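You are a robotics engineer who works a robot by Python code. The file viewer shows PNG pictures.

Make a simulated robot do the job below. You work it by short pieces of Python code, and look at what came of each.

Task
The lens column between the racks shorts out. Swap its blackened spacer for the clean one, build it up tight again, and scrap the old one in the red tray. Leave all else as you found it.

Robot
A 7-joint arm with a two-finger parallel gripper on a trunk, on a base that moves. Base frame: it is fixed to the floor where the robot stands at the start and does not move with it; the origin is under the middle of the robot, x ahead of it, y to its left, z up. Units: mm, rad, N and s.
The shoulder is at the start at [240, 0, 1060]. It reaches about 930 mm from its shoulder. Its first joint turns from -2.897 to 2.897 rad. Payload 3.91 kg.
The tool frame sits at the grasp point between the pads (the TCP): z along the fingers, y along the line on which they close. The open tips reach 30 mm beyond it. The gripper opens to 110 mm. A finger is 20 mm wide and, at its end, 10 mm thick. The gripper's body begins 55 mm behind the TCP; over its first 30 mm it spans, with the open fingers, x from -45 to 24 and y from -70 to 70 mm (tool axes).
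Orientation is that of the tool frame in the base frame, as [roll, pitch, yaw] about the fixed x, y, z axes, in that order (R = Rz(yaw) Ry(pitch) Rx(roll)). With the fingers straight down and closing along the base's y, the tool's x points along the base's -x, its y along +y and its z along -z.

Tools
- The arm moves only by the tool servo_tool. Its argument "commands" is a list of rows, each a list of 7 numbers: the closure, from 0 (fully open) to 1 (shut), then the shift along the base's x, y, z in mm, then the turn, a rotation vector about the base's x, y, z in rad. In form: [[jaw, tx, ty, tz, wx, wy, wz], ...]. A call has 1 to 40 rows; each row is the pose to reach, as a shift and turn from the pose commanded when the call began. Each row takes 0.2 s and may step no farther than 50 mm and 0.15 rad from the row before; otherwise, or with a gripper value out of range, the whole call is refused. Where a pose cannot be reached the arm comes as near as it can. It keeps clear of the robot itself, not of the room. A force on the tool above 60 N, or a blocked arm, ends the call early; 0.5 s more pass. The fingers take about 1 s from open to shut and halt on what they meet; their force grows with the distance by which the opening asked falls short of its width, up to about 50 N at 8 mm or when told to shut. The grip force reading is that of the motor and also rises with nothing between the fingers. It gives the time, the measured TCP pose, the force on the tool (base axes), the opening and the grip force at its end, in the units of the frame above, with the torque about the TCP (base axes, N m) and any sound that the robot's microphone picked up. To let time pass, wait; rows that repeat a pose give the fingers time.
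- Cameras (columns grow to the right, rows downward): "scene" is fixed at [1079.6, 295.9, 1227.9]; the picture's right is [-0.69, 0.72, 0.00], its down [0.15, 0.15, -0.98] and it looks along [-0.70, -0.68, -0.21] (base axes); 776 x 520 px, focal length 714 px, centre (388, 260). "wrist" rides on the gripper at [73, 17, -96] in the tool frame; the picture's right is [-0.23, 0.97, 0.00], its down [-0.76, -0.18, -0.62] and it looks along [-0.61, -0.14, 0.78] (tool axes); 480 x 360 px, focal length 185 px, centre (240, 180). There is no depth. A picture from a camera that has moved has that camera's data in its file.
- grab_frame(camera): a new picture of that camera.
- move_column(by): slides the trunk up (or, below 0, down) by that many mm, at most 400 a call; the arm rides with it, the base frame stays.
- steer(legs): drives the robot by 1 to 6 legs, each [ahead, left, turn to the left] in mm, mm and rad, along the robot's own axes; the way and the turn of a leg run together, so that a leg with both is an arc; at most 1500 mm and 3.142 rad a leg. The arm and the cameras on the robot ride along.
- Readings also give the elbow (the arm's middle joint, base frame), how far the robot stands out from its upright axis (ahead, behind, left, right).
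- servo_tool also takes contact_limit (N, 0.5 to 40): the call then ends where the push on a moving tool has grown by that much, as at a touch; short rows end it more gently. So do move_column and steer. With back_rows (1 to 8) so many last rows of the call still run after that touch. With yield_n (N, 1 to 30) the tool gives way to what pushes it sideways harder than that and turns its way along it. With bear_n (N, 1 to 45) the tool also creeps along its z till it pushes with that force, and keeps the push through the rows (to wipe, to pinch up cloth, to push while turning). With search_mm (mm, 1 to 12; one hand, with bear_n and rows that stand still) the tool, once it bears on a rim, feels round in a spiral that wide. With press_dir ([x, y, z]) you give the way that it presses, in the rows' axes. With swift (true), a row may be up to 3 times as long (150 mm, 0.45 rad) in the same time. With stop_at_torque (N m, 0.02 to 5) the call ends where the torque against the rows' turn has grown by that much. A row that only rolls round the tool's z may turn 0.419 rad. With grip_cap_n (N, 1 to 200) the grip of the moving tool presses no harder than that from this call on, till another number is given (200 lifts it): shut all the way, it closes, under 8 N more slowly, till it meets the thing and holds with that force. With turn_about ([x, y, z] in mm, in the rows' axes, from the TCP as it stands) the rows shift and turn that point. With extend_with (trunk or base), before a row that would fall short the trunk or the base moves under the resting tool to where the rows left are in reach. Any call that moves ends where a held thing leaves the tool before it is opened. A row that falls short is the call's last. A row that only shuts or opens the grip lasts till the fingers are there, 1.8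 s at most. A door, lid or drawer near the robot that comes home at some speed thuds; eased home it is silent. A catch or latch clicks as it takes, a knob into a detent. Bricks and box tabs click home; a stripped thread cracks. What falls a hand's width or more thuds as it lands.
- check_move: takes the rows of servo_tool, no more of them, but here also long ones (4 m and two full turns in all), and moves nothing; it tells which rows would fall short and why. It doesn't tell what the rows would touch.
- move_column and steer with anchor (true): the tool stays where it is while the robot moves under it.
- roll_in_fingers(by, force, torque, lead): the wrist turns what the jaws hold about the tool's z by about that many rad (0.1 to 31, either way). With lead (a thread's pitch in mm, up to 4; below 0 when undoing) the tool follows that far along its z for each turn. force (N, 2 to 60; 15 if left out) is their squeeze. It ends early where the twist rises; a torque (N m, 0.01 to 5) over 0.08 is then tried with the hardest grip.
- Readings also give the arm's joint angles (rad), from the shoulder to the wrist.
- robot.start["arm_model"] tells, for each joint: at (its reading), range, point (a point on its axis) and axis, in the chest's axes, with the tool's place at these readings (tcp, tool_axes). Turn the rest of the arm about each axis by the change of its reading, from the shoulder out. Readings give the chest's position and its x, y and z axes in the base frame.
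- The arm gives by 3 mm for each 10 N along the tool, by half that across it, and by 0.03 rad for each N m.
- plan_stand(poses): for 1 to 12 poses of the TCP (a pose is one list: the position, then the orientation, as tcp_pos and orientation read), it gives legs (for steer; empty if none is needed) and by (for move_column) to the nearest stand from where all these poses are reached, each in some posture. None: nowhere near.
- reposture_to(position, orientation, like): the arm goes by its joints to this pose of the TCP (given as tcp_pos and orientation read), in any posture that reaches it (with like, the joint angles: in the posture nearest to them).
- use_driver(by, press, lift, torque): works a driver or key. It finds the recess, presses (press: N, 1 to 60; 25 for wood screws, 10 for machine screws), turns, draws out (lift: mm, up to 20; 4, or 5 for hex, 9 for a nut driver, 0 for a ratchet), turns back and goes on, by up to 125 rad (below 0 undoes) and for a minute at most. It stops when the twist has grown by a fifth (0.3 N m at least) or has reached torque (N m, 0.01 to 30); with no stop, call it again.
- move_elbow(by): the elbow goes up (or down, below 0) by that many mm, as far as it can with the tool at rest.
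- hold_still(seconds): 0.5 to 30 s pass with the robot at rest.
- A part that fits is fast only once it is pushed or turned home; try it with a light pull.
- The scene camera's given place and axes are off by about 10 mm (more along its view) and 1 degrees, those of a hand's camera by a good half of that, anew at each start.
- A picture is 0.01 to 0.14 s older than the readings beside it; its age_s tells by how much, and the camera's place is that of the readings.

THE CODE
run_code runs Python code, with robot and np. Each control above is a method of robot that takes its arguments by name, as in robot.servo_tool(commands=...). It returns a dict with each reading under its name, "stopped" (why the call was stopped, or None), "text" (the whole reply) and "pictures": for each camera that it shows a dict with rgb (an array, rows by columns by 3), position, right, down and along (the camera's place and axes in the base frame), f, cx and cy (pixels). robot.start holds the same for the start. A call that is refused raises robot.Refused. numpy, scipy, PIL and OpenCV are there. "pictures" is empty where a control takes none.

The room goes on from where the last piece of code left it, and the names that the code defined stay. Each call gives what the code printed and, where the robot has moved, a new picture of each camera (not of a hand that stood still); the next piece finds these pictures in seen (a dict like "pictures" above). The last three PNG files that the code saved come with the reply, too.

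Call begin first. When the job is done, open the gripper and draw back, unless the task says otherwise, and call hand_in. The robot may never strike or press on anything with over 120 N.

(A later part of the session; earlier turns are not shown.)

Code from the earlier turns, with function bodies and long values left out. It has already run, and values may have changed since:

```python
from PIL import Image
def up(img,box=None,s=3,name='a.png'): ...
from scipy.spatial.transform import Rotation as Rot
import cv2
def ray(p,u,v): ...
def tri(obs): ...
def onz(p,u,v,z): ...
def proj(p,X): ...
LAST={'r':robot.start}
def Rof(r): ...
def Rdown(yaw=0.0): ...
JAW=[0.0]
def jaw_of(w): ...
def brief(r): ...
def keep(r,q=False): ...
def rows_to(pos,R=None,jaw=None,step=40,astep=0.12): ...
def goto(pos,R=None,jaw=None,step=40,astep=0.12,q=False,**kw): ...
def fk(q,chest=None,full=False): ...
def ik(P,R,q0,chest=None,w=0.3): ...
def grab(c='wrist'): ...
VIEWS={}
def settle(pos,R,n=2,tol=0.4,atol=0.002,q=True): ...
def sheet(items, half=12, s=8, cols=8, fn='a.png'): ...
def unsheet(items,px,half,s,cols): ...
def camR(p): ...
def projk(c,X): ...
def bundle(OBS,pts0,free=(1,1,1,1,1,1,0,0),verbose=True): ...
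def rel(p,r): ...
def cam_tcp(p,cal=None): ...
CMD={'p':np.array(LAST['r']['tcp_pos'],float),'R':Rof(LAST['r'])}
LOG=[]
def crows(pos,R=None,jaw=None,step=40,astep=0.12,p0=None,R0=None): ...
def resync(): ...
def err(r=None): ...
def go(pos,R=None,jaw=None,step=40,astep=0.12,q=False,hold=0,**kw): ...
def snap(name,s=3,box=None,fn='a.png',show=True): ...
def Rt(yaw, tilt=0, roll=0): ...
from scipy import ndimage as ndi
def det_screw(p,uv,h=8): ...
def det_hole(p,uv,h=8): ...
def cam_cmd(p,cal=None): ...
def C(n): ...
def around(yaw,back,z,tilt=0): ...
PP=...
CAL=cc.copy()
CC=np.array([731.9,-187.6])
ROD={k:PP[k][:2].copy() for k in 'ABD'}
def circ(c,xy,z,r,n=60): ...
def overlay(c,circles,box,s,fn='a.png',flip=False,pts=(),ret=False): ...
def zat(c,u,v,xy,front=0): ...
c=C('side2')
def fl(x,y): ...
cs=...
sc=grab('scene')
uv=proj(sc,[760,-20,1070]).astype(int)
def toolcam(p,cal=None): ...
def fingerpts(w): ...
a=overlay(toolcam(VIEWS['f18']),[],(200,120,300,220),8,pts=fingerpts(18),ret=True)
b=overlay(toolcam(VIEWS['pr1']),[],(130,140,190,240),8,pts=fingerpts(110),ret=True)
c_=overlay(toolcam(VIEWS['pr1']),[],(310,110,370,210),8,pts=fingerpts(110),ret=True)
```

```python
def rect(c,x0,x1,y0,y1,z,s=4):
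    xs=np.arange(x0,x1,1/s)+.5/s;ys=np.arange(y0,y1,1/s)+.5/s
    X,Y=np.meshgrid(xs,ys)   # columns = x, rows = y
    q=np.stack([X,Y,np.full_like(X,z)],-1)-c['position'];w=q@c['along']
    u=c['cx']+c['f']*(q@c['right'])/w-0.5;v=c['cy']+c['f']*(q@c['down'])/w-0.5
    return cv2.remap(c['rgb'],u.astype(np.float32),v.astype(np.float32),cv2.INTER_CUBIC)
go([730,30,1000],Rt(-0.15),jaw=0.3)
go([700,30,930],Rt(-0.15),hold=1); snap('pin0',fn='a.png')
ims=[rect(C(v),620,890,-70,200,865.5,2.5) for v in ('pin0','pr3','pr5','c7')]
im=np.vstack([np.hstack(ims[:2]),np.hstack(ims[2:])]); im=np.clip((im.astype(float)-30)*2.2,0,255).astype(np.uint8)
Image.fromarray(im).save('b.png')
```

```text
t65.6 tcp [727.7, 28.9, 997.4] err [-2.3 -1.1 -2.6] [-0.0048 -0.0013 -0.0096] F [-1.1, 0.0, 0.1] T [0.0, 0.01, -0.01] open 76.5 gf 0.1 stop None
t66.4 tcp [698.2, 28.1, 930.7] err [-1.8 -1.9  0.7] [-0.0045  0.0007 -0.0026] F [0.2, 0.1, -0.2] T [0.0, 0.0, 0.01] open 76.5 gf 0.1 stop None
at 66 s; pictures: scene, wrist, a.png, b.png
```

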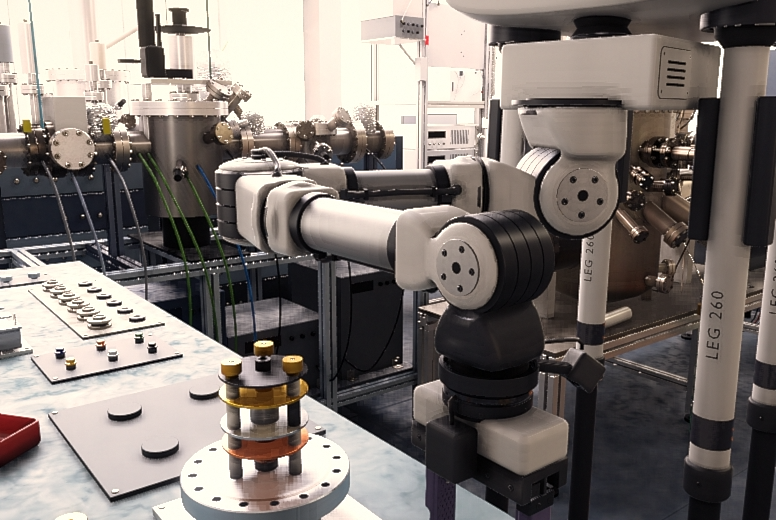

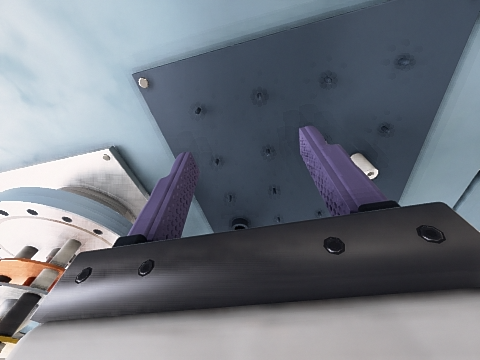

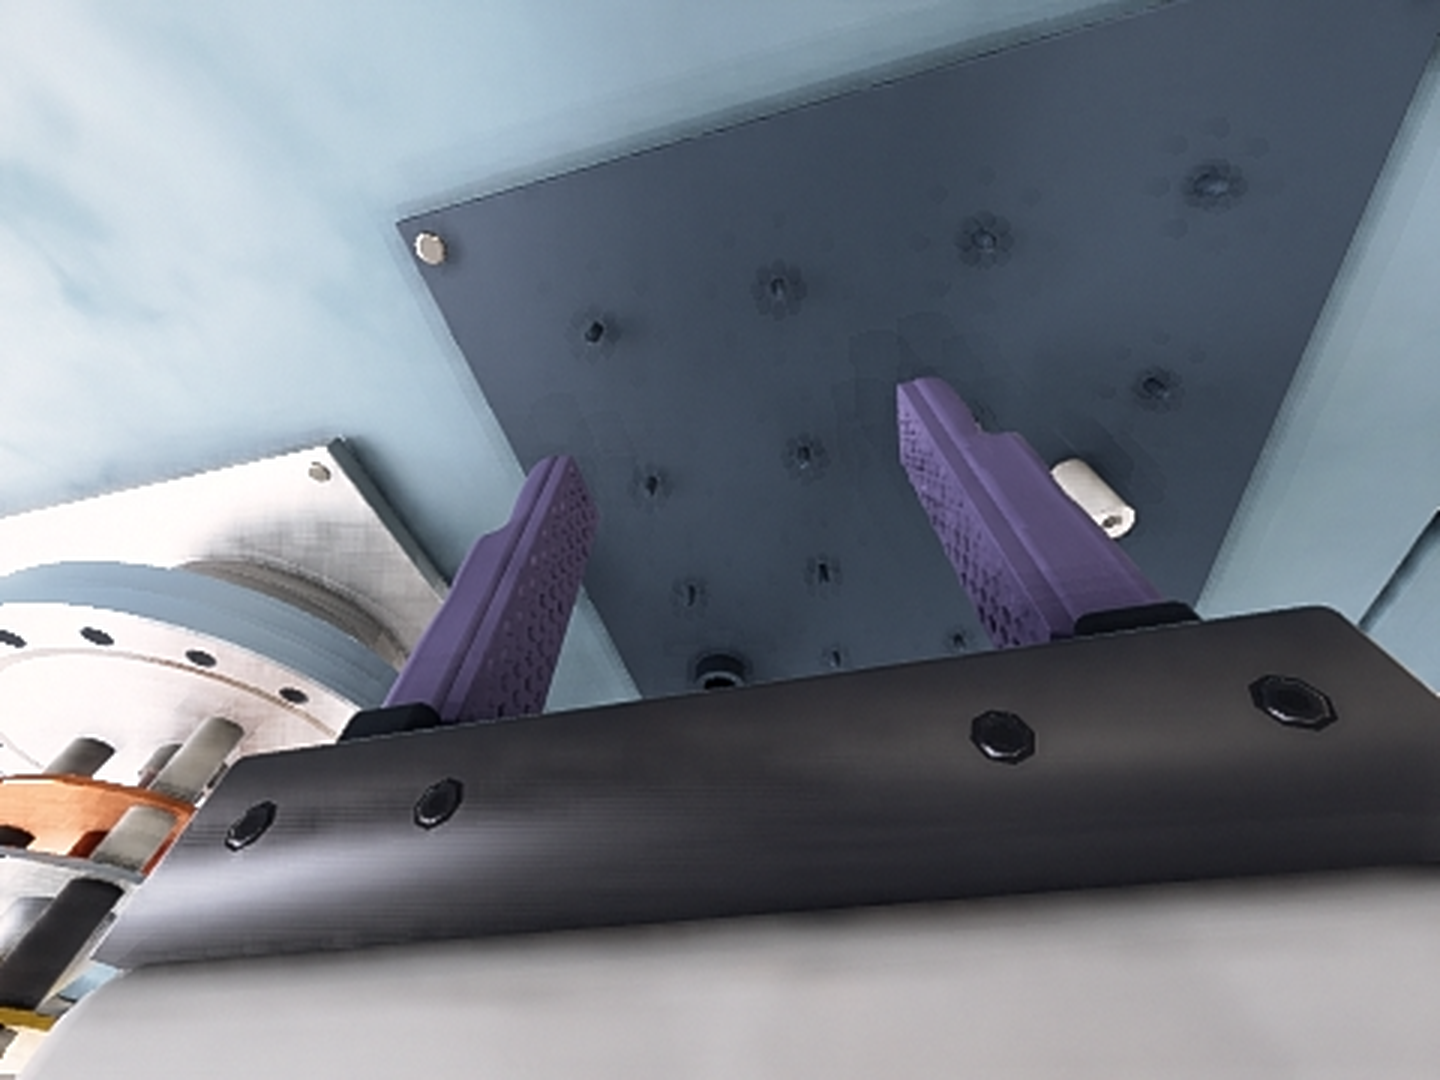

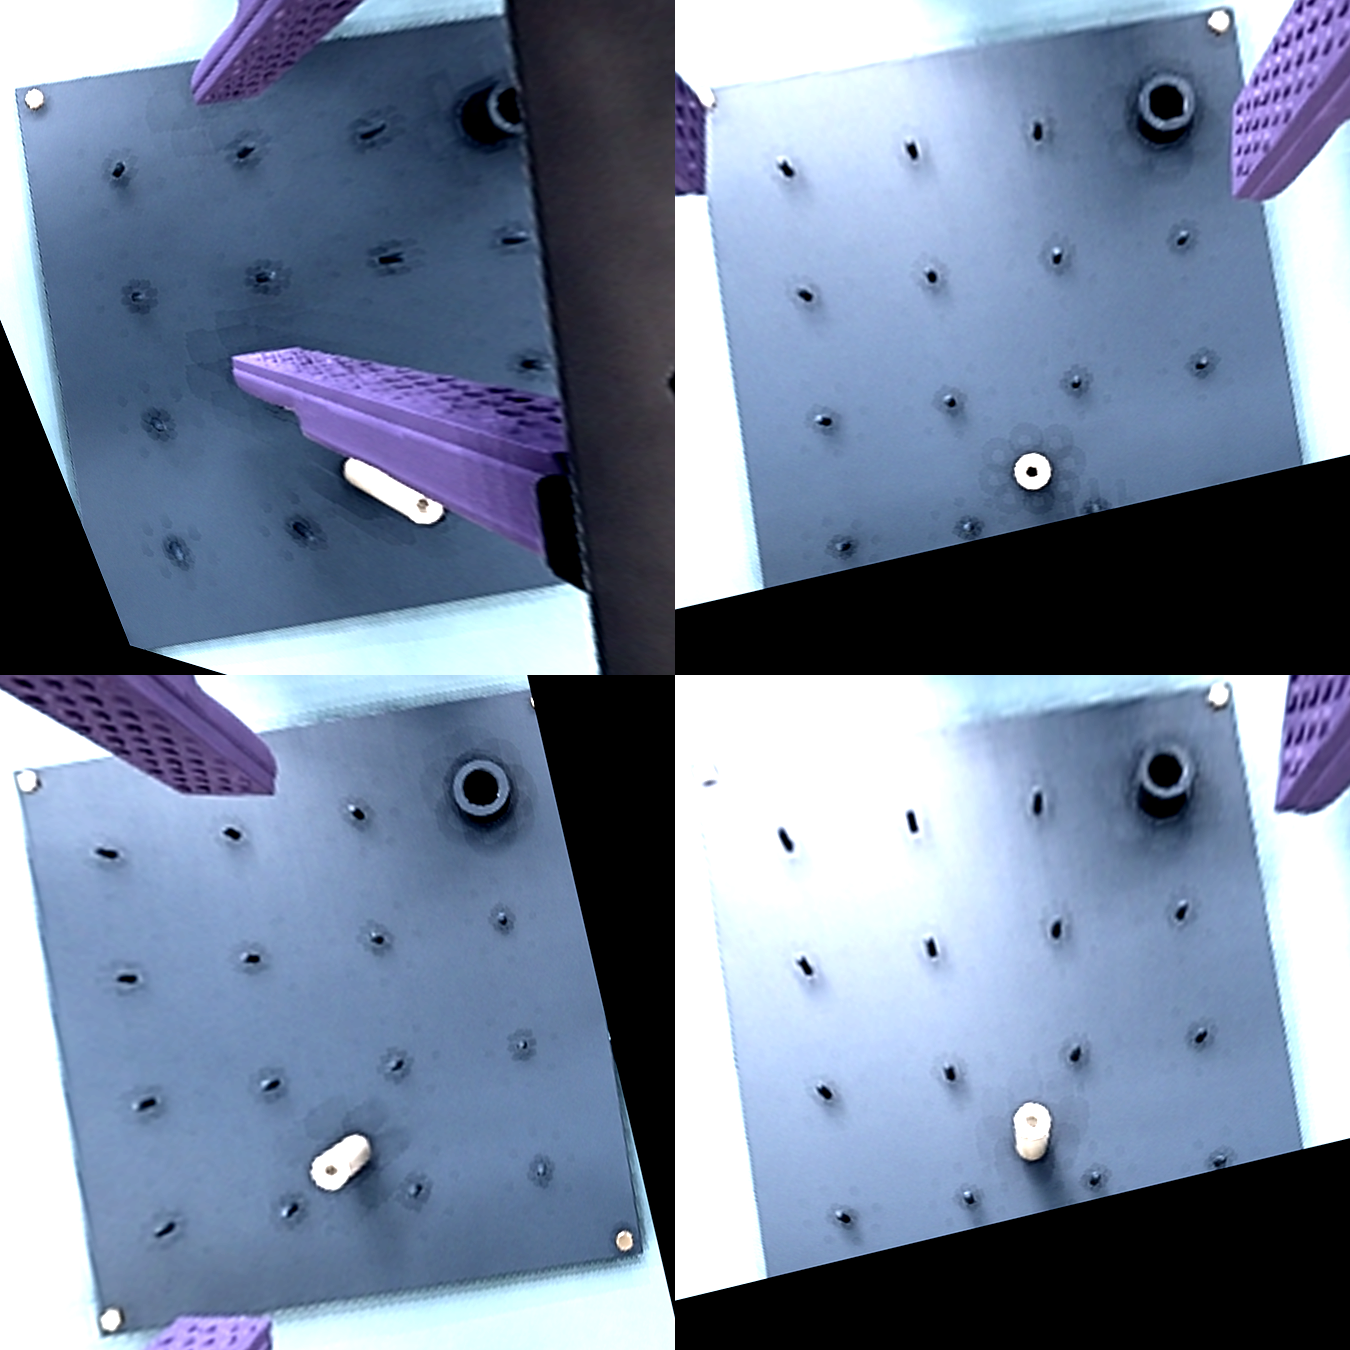

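```python
go([696,21,915],Rt(-0.15),jaw=jaw_of(12),hold=3)
r=go([696,21,888],step=1.0,contact_limit=3); print(r['text'])
r=keep(robot.hold_still(seconds=0.6)); print(r['text'])
```

```text
t67.8 tcp [694.4, 19.5, 915.5] err [-1.6 -1.5  0.5] [-0.0045  0.0007 -0.0026] F [0.3, -0.1, -1.0] T [0.0, -0.02, 0.02] open 11.8 gf 0.1 stop None
t72.6 tcp [695.7, 18.7, 895.3] err [-0.3 -2.3  7.3] [-0.0045  0.0007 -0.0026] F [-0.9, -0.7, 0.1] T [-0.03, 0.02, -0.01] open 11.7 gf 0.0 stop stopped in row 21: the force on the tool changed by as much as was asked; the commanded pose now lies on the row's line, as far along as the tool got
clock: 72.6
tcp_pos: [695.7, 18.7, 895.3]
orientation: [-3.137, 0.0, 2.989]
contact_force: [-0.9, -0.7, 0.1]
ft_torque: [-0.03, 0.02, -0.01]
opening: 11.7
gripper_force: 0.0
joint angles: [0.686, 1.527, -1.663, 2.145, -1.658, 1.52, -1.529]
elbow: [621.9, -332.3, 1124.8]
joints allow a turn about the tool's z of: [4.538, -1.396]
trunk travel left (down, up): [-657.0, 25.0]
robot x, y, heading: [83.5, -132.2, -0.003]
stands out: [661.0, 340.0, 340.0, 340.0]
chest position: [220.1, -130.4, 1142.7]
chest axes: [[1.0, -0.0028, 0.0001], [0.0028, 1.0, 0.0], [-0.0001, 0.0, 1.0]]
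stopped in row 21: the force on the tool changed by as much as was asked; the commanded pose now lies on the row's line, as far along as the tool got
t73.2 tcp [695.8, 18.6, 895.4] rot [-0.005  0.    -0.153] F [0.2, 1.2, -0.7] T [-0.02, 0.0, 0.02] open 11.8 gf 0.1 stop None
clock: 73.2
tcp_pos: [695.8, 18.6, 895.4]
orientation: [-3.137, 0.0, 2.989]
contact_force: [0.2, 1.2, -0.7]
mean force: [0.34, -0.16, -0.37]
ft_torque: [-0.02, 0.0, 0.02]
opening: 11.8
gripper_force: 0.1
joint angles: [0.686, 1.527, -1.663, 2.145, -1.658, 1.52, -1.529]
elbow: [621.9, -332.3, 1124.8]
trunk travel left (down, up): [-657.0, 25.0]
robot x, y, heading: [83.5, -132.2, -0.003]
stands out: [661.0, 340.0, 340.0, 340.0]
chest position: [220.2, -130.4, 1142.8]
chest axes: [[1.0, -0.0028, 0.0], [0.0028, 1.0, 0.0], [0.0, 0.0, 1.0]]
at 73 s; pictures: scene, wrist
```

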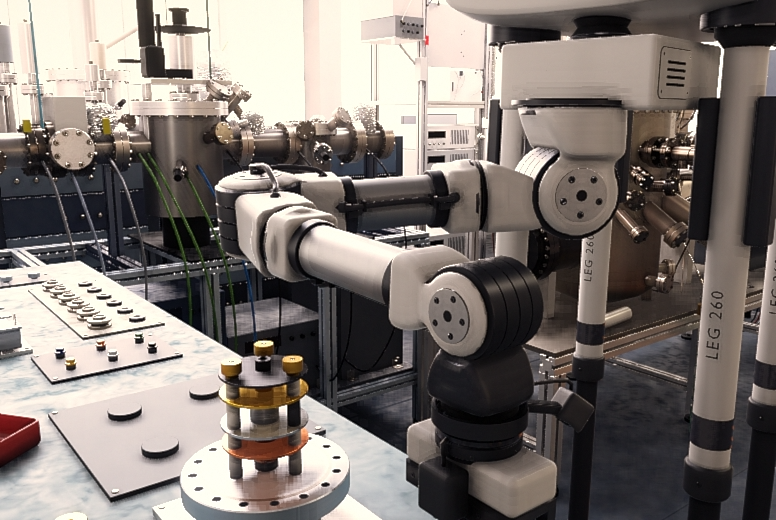

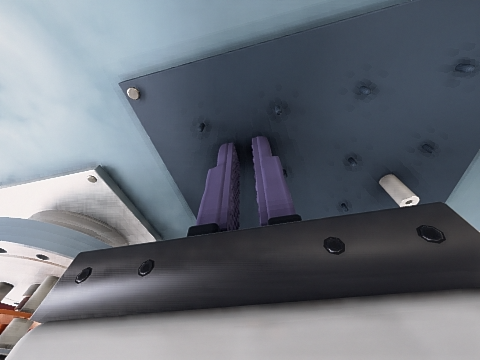

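```python
E=np.array([l[2]-l[0] for l in LOG]);ER=np.array([(l[3]*l[1].inv()).as_rotvec() for l in LOG])
print(E.mean(0),E.std(0),ER.mean(0),ER.std(0))
CMD['p']=np.array([696+E.mean(0)[0],21+E.mean(0)[1],895.0]);CMD['R']=Rot.from_rotvec(ER.mean(0))*Rt(-0.15)
LOG=[]
def go(pos=None,R=None,jaw=None,step=40,astep=0.12,q=False,hold=0,**kw):
    if pos is None: pos=CMD['p']
    pos=np.array(pos,float)
    rows=crows(pos,R,jaw,step,astep); rows+= [rows[-1]]*hold
    assert len(rows)<=40,len(rows)
    p0=CMD['p'].copy();R0=CMD['R'];e0=np.array(LAST['r']['tcp_pos'])-p0
    r=robot.servo_tool(commands=rows,**kw); LAST['r']=r
    if jaw is not None: JAW[0]=jaw
    CMD['p']=pos
    if R is not None: CMD['R']=R
    short='out of reach' in r['text']
    if r['stopped']:
        d=pos-p0;L=np.linalg.norm(d)
        if L>0.5:
            t=(np.array(r['tcp_pos'])-e0-p0)@d/L**2; CMD['p']=p0+t*d
        if R is not None:
            w=(R*R0.inv()).as_rotvec()
            if np.linalg.norm(w)>0.02:
                t=((Rof(r)*R0.inv()).as_rotvec()@w)/(w@w); CMD['R']=Rot.from_rotvec(w*t)*R0
    if not q or short or r['stopped']: show(r)
    if short:
        print(r['text']); resync(); raise RuntimeError('fell short')
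    if not r['stopped']: LOG.append((CMD['p'].copy(),CMD['R'],np.array(r['tcp_pos']),Rof(r),np.array(r['joint angles'])))
    return r
KNOWN=('clock','tcp_pos','orientation','contact_force','mean force','ft_torque','opening','gripper_force','joint angles','elbow','joints allow','trunk travel','robot x','stands out','chest ')
def show(r):
    e=err(r)
    print('t%.1f'%r['clock'],'tcp',r['tcp_pos'],'err',e[0],e[1],'F',r.get('mean force',r['contact_force']),'T',r['ft_torque'],'open',r['opening'],'gf',r['gripper_force'],'j7',r['joint angles'][6])
    for l in r['text'].split('\n'):
        if not l.startswith(KNOWN): print('    >',l)
def intool(p,uv,z):
    c=toolcam(p);o,d=ray(c,*uv);return o+d*(z-o[2])/d[2]
go([696,21,1080],Rt(-0.15),jaw=jaw_of(30))
YB=np.arctan2(*(ROD['B']-CC)[::-1])-np.pi; print(YB)
go([*ROD['B'],1085],Rt(YB))
go([*ROD['B'],1062],Rt(YB),hold=2)
p=snap('nB0',show=False)
overlay(C('nB0'),[(ROD[k],1025,9) for k in 'ABD']+[(CC,1021,7)],(190,100,310,220),8,pts=[[*ROD[k],1025] for k in 'ABD'])
```

```text
[-0.87246735 -1.14751355 -0.54      ] [0.85909333 0.80107925 0.98745464] [-2.95040258e-05 -6.38929276e-04 -5.06626437e-03] [0.00266219 0.00203896 0.00270509]
t74.7 tcp [696.5, 22.1, 1080.4] err [0.5 1.1 0.4] [-0.0026  0.0004 -0.0026] F [0.3, 0.5, 0.7] T [0.02, 0.01, -0.04] open 29.9 gf 0.1 j7 -1.55
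-1.1955433316115114
t76.9 tcp [722.8, -159.2, 1086.2] err [1.8 0.7 1.2] [ 0.0067  0.002  -0.0011] F [-0.3, -1.1, -0.2] T [-0.02, -0.03, 0.01] open 29.9 gf 0.0 j7 -0.97
t77.7 tcp [721.8, -159.4, 1063.2] err [0.8 0.5 1.2] [0.0044 0.0024 0.002 ] F [-0.06, 0.33, -0.82] T [0.02, -0.01, -0.02] open 29.9 gf 0.0 j7 -0.969
at 78 s; pictures: scene, wrist, a.png
```

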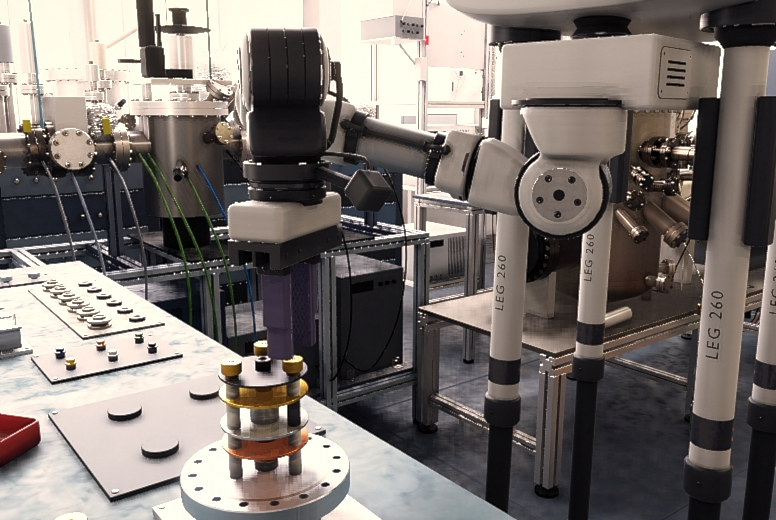

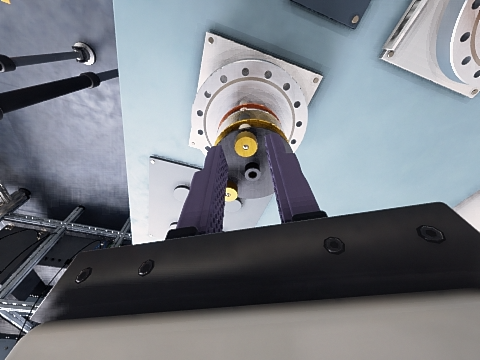

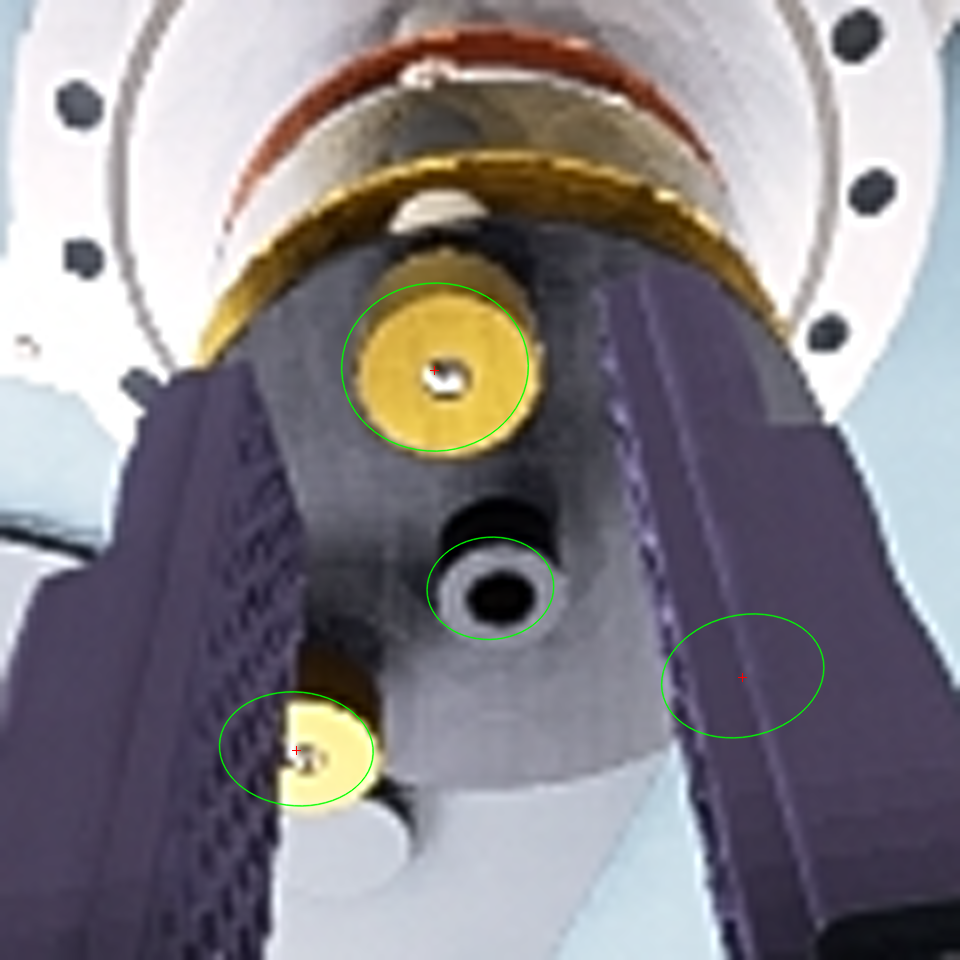

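```python
def projN(c,X):
    q=X-c['position'];w=q@c['along']
    return np.stack([c['cx']+c['f']*(q@c['right'])/w,c['cy']+c['f']*(q@c['down'])/w],-1)
def samp(img,uv):
    sh=uv.shape[:-1];uv=uv.reshape(-1,2)
    return np.stack([ndi.map_coordinates(img[...,k],[uv[:,1]-.5,uv[:,0]-.5],order=1,mode='nearest') for k in range(3)],-1).reshape(*sh,3)
def fitc(c,circles,rng=2.5,ang=None,dr=0.5,rot=None):
    # circles: list of (xy,z,r[,angles]); common xy shift fitted
    img=c['rgb'].astype(float); Pi=[];Po=[]
    for ci in circles:
        xy,z,r=ci[:3]; a=ci[3] if len(ci)>3 else (np.linspace(0,2*np.pi,48,endpoint=False) if ang is None else ang)
        n=np.c_[np.cos(a),np.sin(a),0*a]; o=np.array([xy[0],xy[1],z])
        Pi.append(o+n*(r-dr));Po.append(o+n*(r+dr))
    Pi=np.vstack(Pi);Po=np.vstack(Po); best=np.zeros(2)
    for R_,st in ((rng,0.25),(0.3,0.05)):
        g=np.arange(-R_,R_+1e-6,st);D=np.array([[best[0]+x,best[1]+y,0] for x in g for y in g])
        sc=np.sqrt(np.linalg.norm(samp(img,projN(c,Pi[None]+D[:,None]))-samp(img,projN(c,Po[None]+D[:,None])),axis=-1)+4).mean(1)
        best=D[sc.argmax(),:2]
    return best.round(2)
def CM(n): return cam_cmd(VIEWS[n])
for c in (C('nB0'),CM('nB0')):
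    print(fitc(c,[(ROD['B'],1025,9)]),fitc(c,[(CC,1021,7),(CC,1021,3.8)]))
robot.servo_tool(commands=[[JAW[0],0,0,0,0,0,0]],grip_cap_n=15)
go([*ROD['B'],1045.5],step=4,hold=3,contact_limit=4)
p=snap('nB1',show=False)
for c in (C('nB1'),CM('nB1')):
    print(fitc(c,[(ROD['B'],1025,9)]),fitc(c,[(CC,1021,7),(CC,1021,3.8)]))
overlay(CM('nB1'),[(ROD[k],1025,9) for k in 'ABD']+[(CC,1021,7)],(190,100,310,220),8,pts=[[*ROD[k],1025] for k in 'ABD'])
```

```text
[ 1.5 -0.7] [ 1.45 -1.  ]
[ 0.65 -0.7 ] [ 0.5  -0.95]
t79.7 tcp [720.4, -159.0, 1046.5] err [-0.6  0.9  1. ] [0.0044 0.0024 0.002 ] F [0.3, -0.17, -0.3] T [0.01, -0.02, 0.03] open 29.9 gf 0.0 j7 -0.962
[-0.   -0.35] [-0.05 -0.45]
[ 0.45 -0.75] [ 0.35 -0.75]
at 80 s; pictures: scene, wrist, a.png
```

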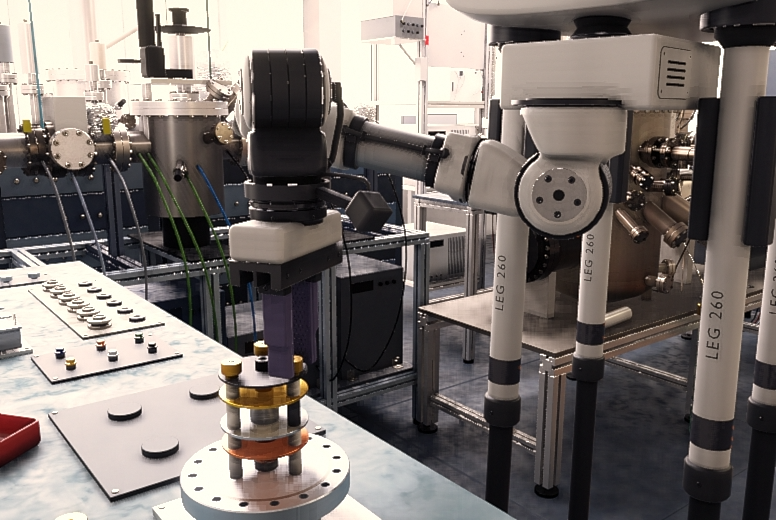

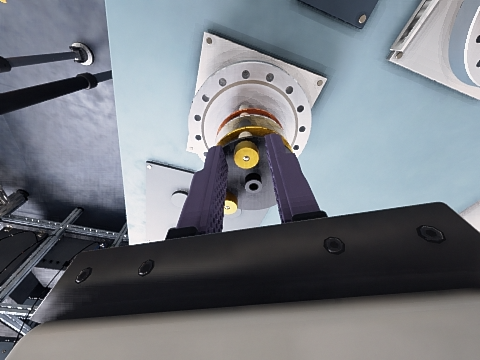

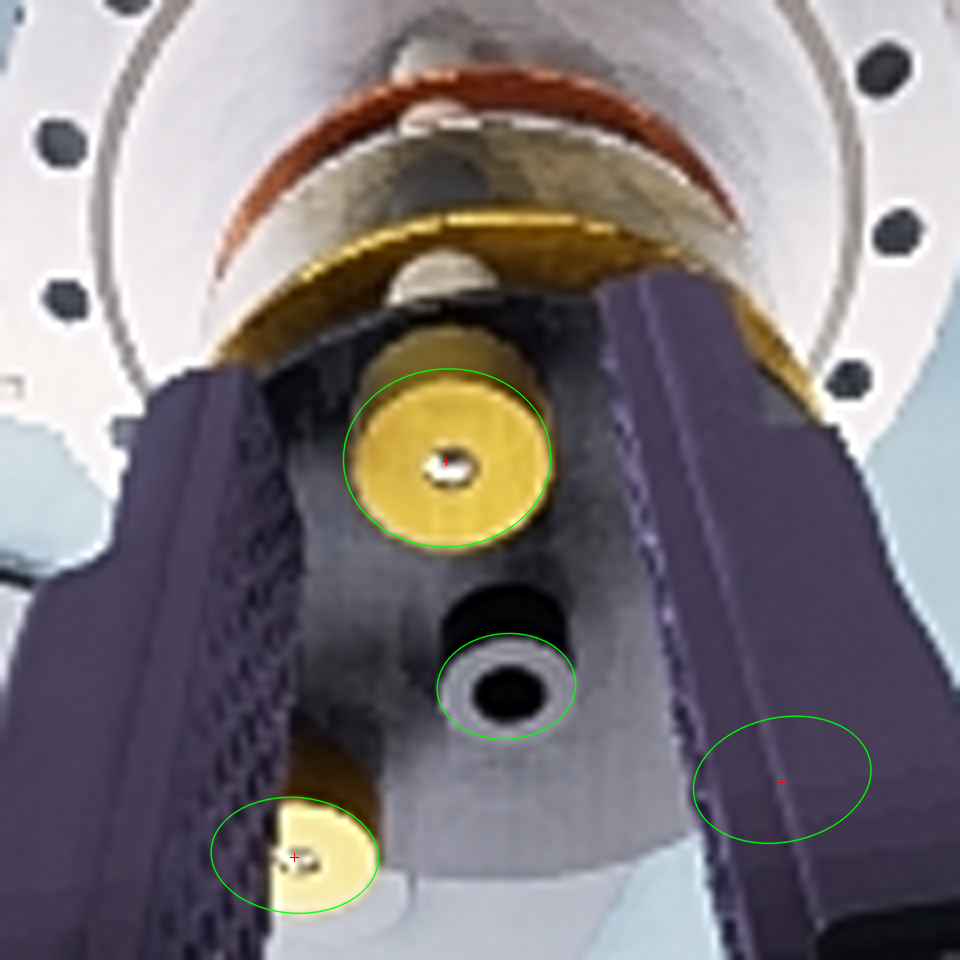

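```python
def still(n=4,jaw=None,q=False,**kw):
    return go(None,None,jaw,hold=n-1,q=q,**kw)
def Fm(sec=1.0):
    r=robot.hold_still(seconds=sec);LAST['r']=r;return np.array(r['mean force'])
F0=Fm(2);print('F0',F0)
still(2,1.0,grip_cap_n=20); F=Fm(1.5); show(LAST['r']); print('tool F',CMD['R'].inv().apply(F-F0).round(2))
still(2,jaw_of(25))
go(None,Rt(YB+0.7),astep=0.3,hold=1)
still(2,1.0); F=Fm(1.5); show(LAST['r']); print('tool F',CMD['R'].inv().apply(F-F0).round(2))
still(2,jaw_of(25))
go(None,Rt(YB-0.7),astep=0.3,hold=1)
still(2,1.0); F=Fm(1.5); show(LAST['r']); print('tool F',CMD['R'].inv().apply(F-F0).round(2))
p=snap('nB2',8,(190,100,310,220))
```

```text
F0 [0.1 0.1 0.1]
t83.3 tcp [720.8, -158.9, 1046.6] err [-0.2  1.   1.1] [0.0044 0.0024 0.002 ] F [0.42, 0.19, -0.16] T [0.0, 0.0, -0.02] open 17.2 gf 20.1 j7 -0.963
t84.8 tcp [720.8, -158.9, 1046.6] err [-0.2  1.   1.1] [0.0044 0.0024 0.002 ] F [0.18, -0.16, -0.01] T [0.01, 0.0, 0.04] open 17.1 gf 19.6 j7 -0.963
tool F [-0.27 -0.02  0.11]
t85.8 tcp [720.8, -158.9, 1046.6] err [-0.2  1.   1.1] [0.0044 0.0024 0.002 ] F [-0.12, -0.02, 0.11] T [-0.01, -0.01, 0.03] open 25.1 gf 0.0 j7 -0.963
t86.8 tcp [720.6, -159.6, 1046.7] err [-0.4  0.3  1.2] [0.0042 0.0023 0.0049] F [0.2, 0.4, -0.4] T [0.01, 0.01, 0.01] open 25.1 gf 0.0 j7 -1.649
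t88.0 tcp [720.9, -159.2, 1044.5] err [-0.1  0.7 -1. ] [0.0015 0.0015 0.002 ] F [1.3, 1.64, 0.0] T [0.04, 0.03, 0.03] open 17.0 gf 16.5 j7 -1.644
t89.5 tcp [720.9, -159.2, 1044.5] err [-0.1  0.7 -1. ] [0.0019 0.0024 0.0019] F [2.56, 2.63, -0.16] T [0.08, -0.04, -0.01] open 17.0 gf 17.1 j7 -1.646
tool F [-0.96  3.4   0.26]
t90.5 tcp [719.9, -160.2, 1045.7] err [-1.1 -0.3  0.2] [0.0019 0.0024 0.0019] F [0.86, 1.19, -0.26] T [0.01, -0.02, -0.02] open 24.7 gf 0.2 j7 -1.646
t92.1 tcp [720.8, -160.5, 1047.2] err [-0.2 -0.6  1.7] [ 0.0002  0.0037 -0.0051] F [0.1, -0.2, 0.8] T [0.01, 0.0, 0.01] open 24.7 gf 0.1 j7 -0.276
t93.3 tcp [721.3, -160.6, 1047.1] err [ 0.3 -0.7  1.6] [ 0.0011  0.0002 -0.001 ] F [0.9, 0.34, -0.07] T [0.06, -0.05, -0.05] open 16.6 gf 16.9 j7 -0.283
t94.8 tcp [721.3, -160.6, 1047.1] err [ 0.3 -0.7  1.6] [ 0.0021 -0.0001 -0.001 ] F [2.79, 1.45, -0.01] T [0.07, -0.01, -0.05] open 16.6 gf 16.9 j7 -0.283
tool F [2.14 2.12 0.11]
at 95 s; pictures: scene, wrist, a.png
```

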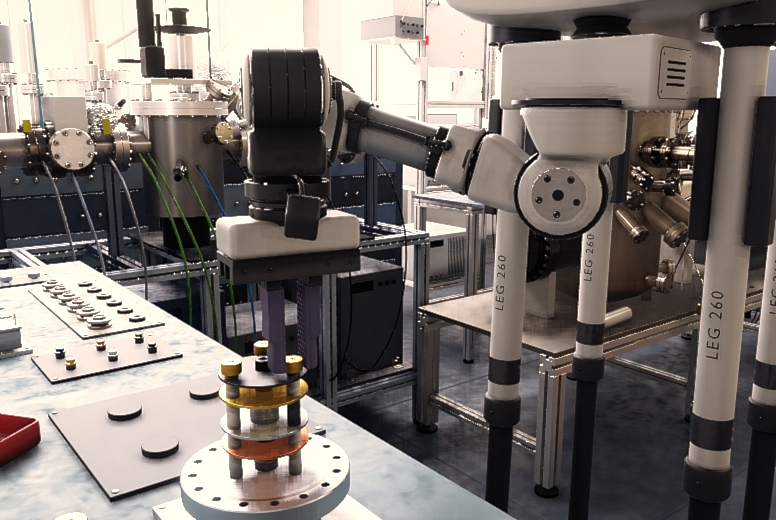

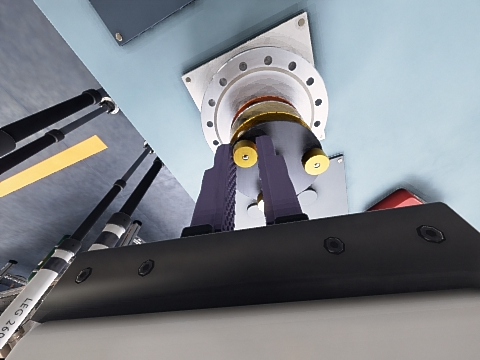

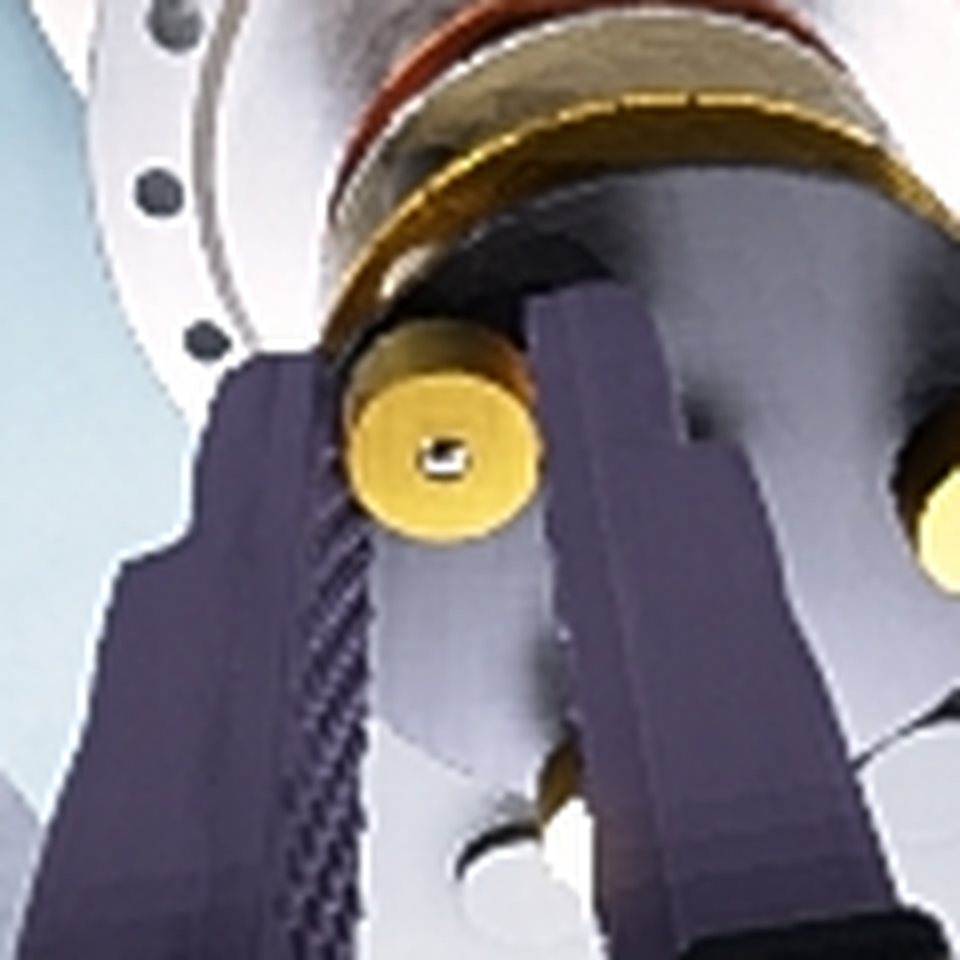

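```python
def Tz(n=3):
    return np.mean([robot.hold_still(seconds=0.5)['ft_torque'][2] for i in range(n)])
def yaw_now():
    return (CMD['R']*Rdown().inv()).as_rotvec()[2]
YAW=[YB-0.7]
still(2,1.0,grip_cap_n=40)
for d in [0.01]*4+[0.02]*4+[0.05]*4+[0.2]*3:
    YAW[0]+=d; r=go(None,Rt(YAW[0]),q=True,astep=0.3); print(round(YAW[0]-YB+0.7,2),r['ft_torque'],r['contact_force'],r['opening'],r['gripper_force'],[l for l in r['text'].split('\n') if not l.startswith(KNOWN)])
```

```text
t95.3 tcp [721.2, -160.6, 1047.1] err [ 0.2 -0.7  1.6] [ 0.003  -0.0037 -0.0021] F [3.62, 1.01, 0.09] T [-0.02, -0.01, -0.03] open 16.3 gf 44.0 j7 -0.281
0.01 [-0.06, 0.02, -0.09] [2.3, 1.8, 0.5] 16.3 43.3 []
0.02 [0.03, 0.03, -0.05] [1.9, 2.5, 1.2] 16.3 43.4 []
0.03 [-0.02, -0.05, -0.06] [1.0, -0.1, -0.3] 16.3 43.6 []
0.04 [0.02, -0.05, -0.05] [1.3, 1.5, 1.1] 16.3 43.0 []
0.06 [0.03, 0.04, -0.06] [2.6, 0.0, 0.2] 16.3 43.4 []
0.08 [-0.01, 0.0, -0.08] [5.5, 0.1, 1.0] 16.3 43.1 []
0.1 [-0.03, 0.04, -0.04] [2.1, -0.7, 0.0] 16.3 43.2 []
0.12 [0.05, -0.13, -0.04] [4.8, -0.5, 0.3] 16.5 43.9 []
0.17 [-0.04, -0.21, -0.05] [4.5, 1.2, 0.3] 16.5 44.4 []
0.22 [0.07, -0.14, -0.09] [4.1, -0.5, 0.3] 16.5 44.4 []
0.27 [-0.01, 0.0, -0.06] [2.2, 0.9, 0.3] 16.5 43.7 []
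0.32 [-0.04, 0.03, -0.06] [4.3, 0.4, 0.0] 16.5 44.2 []
0.52 [-0.03, 0.03, -0.08] [4.7, 0.7, 0.6] 16.5 44.0 []
0.72 [-0.02, 0.01, -0.07] [4.9, -0.4, -0.4] 16.5 43.4 []
0.92 [0.16, -0.15, 0.0] [1.9, 1.4, 0.3] 16.5 43.9 []
at 103 s; pictures: scene, wrist
```

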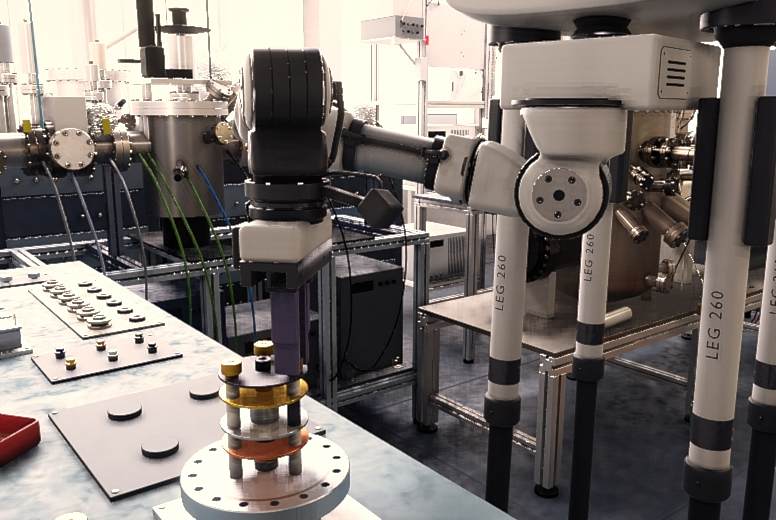

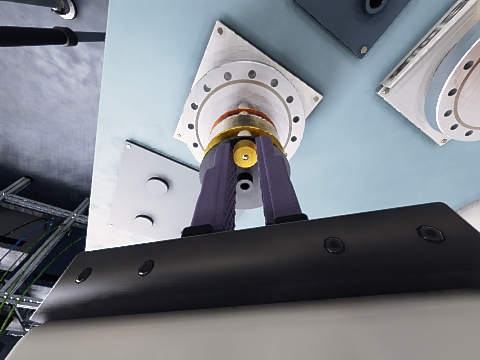

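```python
def spin(to,dz=0,astep=0.3,jaw=None,q=False,hold=0,**kw):
    d=to-YAW[0]; n=int(max(1,np.ceil(abs(d)/astep))); j=JAW[0] if jaw is None else jaw
    rows=[[j,0.,0.,float(dz*i/n),0.,0.,float(d*i/n)] for i in range(1,n+1)]; rows+=[rows[-1]]*hold
    j7=LAST['r']['joint angles'][6]
    r=robot.servo_tool(commands=rows,**kw);LAST['r']=r;JAW[0]=j
    f=1.0
    if r['stopped'] or 'out of reach' in r['text']:
        y=(Rof(r)*Rdown().inv()).as_rotvec()[2]; est=YAW[0]-(r['joint angles'][6]-j7)
        y+=2*np.pi*np.round((est-y)/(2*np.pi)); f=(y-YAW[0])/d
    YAW[0]+=d*f; CMD['R']=Rt(YAW[0]); CMD['p']=CMD['p']+[0,0,dz*f]
    if not q or f!=1.0: print('yaw %.2f'%YAW[0],end=' '); show(r)
    if 'out of reach' in r['text']: raise RuntimeError('short')
    return r
def scenecrop(box=(200,325,330,410),s=7,fn=None):
    p=grab('scene'); im=cv2.resize(p['rgb'][box[1]:box[3],box[0]:box[2]],None,fx=s,fy=s,interpolation=cv2.INTER_CUBIC)
    if fn: Image.fromarray(im).save(fn)
    return im
spin(-0.45,hold=2)
still(2,jaw_of(26)); go(CMD['p']+[0,0,9],q=True)
spin(-5.0); go(CMD['p']-[0,0,9],step=5,hold=1)
still(3,1.0,grip_cap_n=20)
spin(-2.7,hold=3); spin(-0.45,hold=3)
still(2,jaw_of(26)); go(CMD['p']+[0,0,30],q=True,hold=1)
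scenecrop(fn='a.png');
```

```text
yaw -0.45 t103.5 tcp [721.4, -159.6, 1046.0] err [0.4 0.3 0.5] [ 0.0006 -0.0025 -0.0076] F [5.0, 1.33, 0.63] T [0.13, -0.12, -0.01] open 16.5 gf 43.7 j7 -1.682
t104.7 tcp [721.4, -159.6, 1046.0] err [0.4 0.3 0.5] [ 0.0001 -0.0034 -0.0046] F [0.21, 0.44, 0.03] T [0.01, -0.04, -0.01] open 26.4 gf 0.1 j7 -1.684
yaw -5.00 t109.0 tcp [720.5, -158.5, 1055.6] err [-0.5  1.4  1.1] [-0.0061 -0.003  -0.0056] F [0.1, -0.1, 0.0] T [0.0, -0.03, 0.02] open 26.4 gf 0.0 j7 2.787
t109.7 tcp [720.8, -158.5, 1046.9] err [-0.2  1.4  1.4] [-0.0039 -0.0026 -0.0026] F [0.4, 0.1, 0.7] T [0.0, 0.0, 0.01] open 26.4 gf 0.1 j7 2.791
t111.0 tcp [721.7, -159.9, 1046.1] err [ 0.7 -0.   0.6] [-0.0045 -0.0045 -0.0026] F [0.75, -0.23, -0.07] T [0.01, -0.04, 0.0] open 17.2 gf 19.3 j7 2.789
yaw -2.70 t113.3 tcp [722.2, -159.7, 1046.4] err [1.2 0.2 0.9] [ 0.005  -0.0021 -0.0006] F [2.54, 2.04, 0.59] T [0.02, -0.03, -0.04] open 17.2 gf 18.9 j7 0.559
yaw -0.45 t115.6 tcp [721.7, -159.7, 1046.5] err [0.7 0.2 1. ] [ 0.0055 -0.0015  0.0034] F [2.34, 2.35, 0.19] T [-0.02, 0.0, -0.06] open 17.2 gf 19.2 j7 -1.689
t116.8 tcp [720.0, -159.1, 1046.9] err [-1.   0.8  1.4] [0.0003 0.0021 0.0054] F [0.81, 0.82, 0.18] T [0.02, -0.03, -0.02] open 28.0 gf 0.0 j7 -1.691
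at 118 s; pictures: scene, wrist, a.png
```

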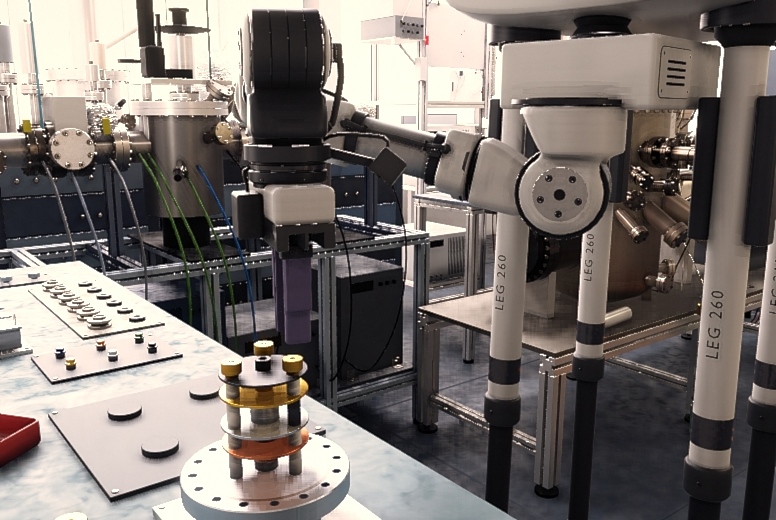

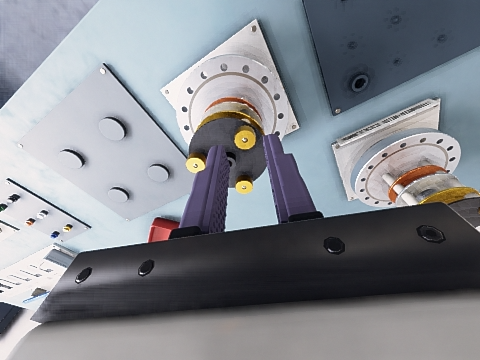

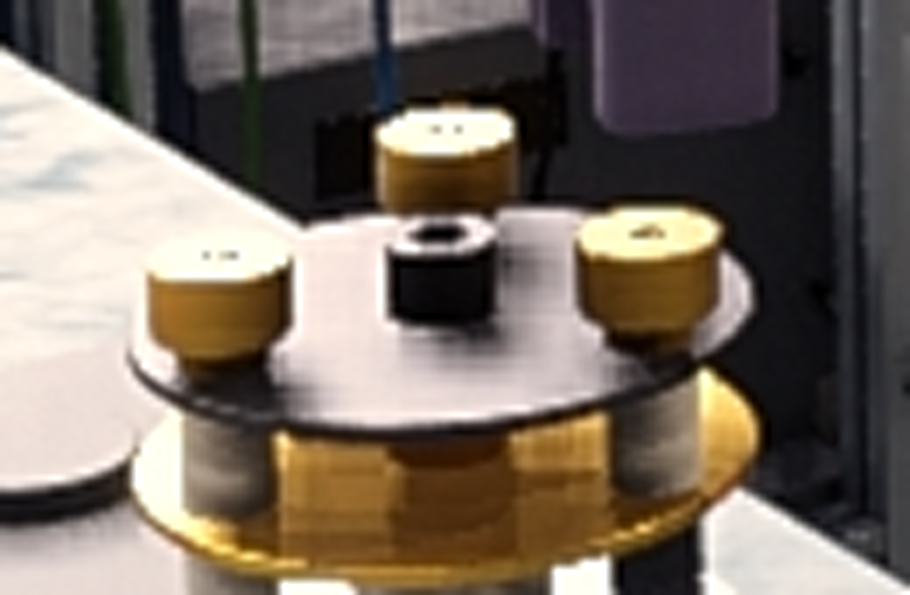

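```python
PITCH=0.7
RODC={k:ROD[k]+[0.4,0.2] for k in ROD}
YT={k:np.arctan2(*(ROD[k]-CC)[::-1])-np.pi for k in ROD}; print(YT)
TURN={'B':1.45+4.55,'A':0.,'D':0.}
Z0=1045.5
def nutz(k): return Z0+TURN[k]/(2*np.pi)*PITCH
def undo(k,n,y0,y1,cap=20,pull=1.2):
    for i in range(n):
        # starts open and above the hub
        spin(y0,astep=0.4,q=True)
        go([*RODC[k],nutz(k)],step=6,hold=1,q=True)
        still(3,1.0,grip_cap_n=cap,q=True); w=LAST['r']['opening']
        assert 15<w<19,w
        r=spin(y1,dz=(y1-y0)/(2*np.pi)*PITCH,astep=0.35,q=True,hold=3); TURN[k]+=y1-y0
        F1=np.array(r['mean force']);T=r['ft_torque'][2]
        r=go(CMD['p']+[0,0,pull],hold=3,q=True);F2=np.array(r['mean force'])
        print(k,'turns %.2f'%(TURN[k]/2/np.pi),'F',F1,'T',T,'pull',F2,'open',r['opening'],[l for l in r['text'].split('\n') if not l.startswith(KNOWN)])
        if F2[2]>-1.3: print('free?'); return True
        go(CMD['p']-[0,0,pull],q=True)
        still(2,jaw_of(26),q=True)
        go([*RODC[k],max(1054.5,nutz(k))],q=True)
    return False
go([*RODC['B'],1056],q=True)
undo('B',6,-5.0,-0.45)
go(CMD['p']+[0,0,25],hold=1); scenecrop(fn='a.png');
```

```text
{'A': np.float64(-3.301914286343418), 'B': np.float64(-1.1955433316115114), 'D': np.float64(-5.382340002031434)}
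B turns 1.68 F [0.07 0.72 0.4 ] T 0.01 pull [-0.72  0.01 -0.02] open 17.0 []
free?
t129.5 tcp [722.0, -157.6, 1075.8] err [ 0.6  2.1 -0.2] [-0.0037  0.0029  0.0034] F [0.3, -0.7, 0.8] T [0.0, -0.03, -0.02] open 3.8 gf 0.1 j7 -1.709
    > stopped in row 2: the held thing left the tool; the commanded pose is now the measured one
at 130 s; pictures: scene, wrist, a.png
```

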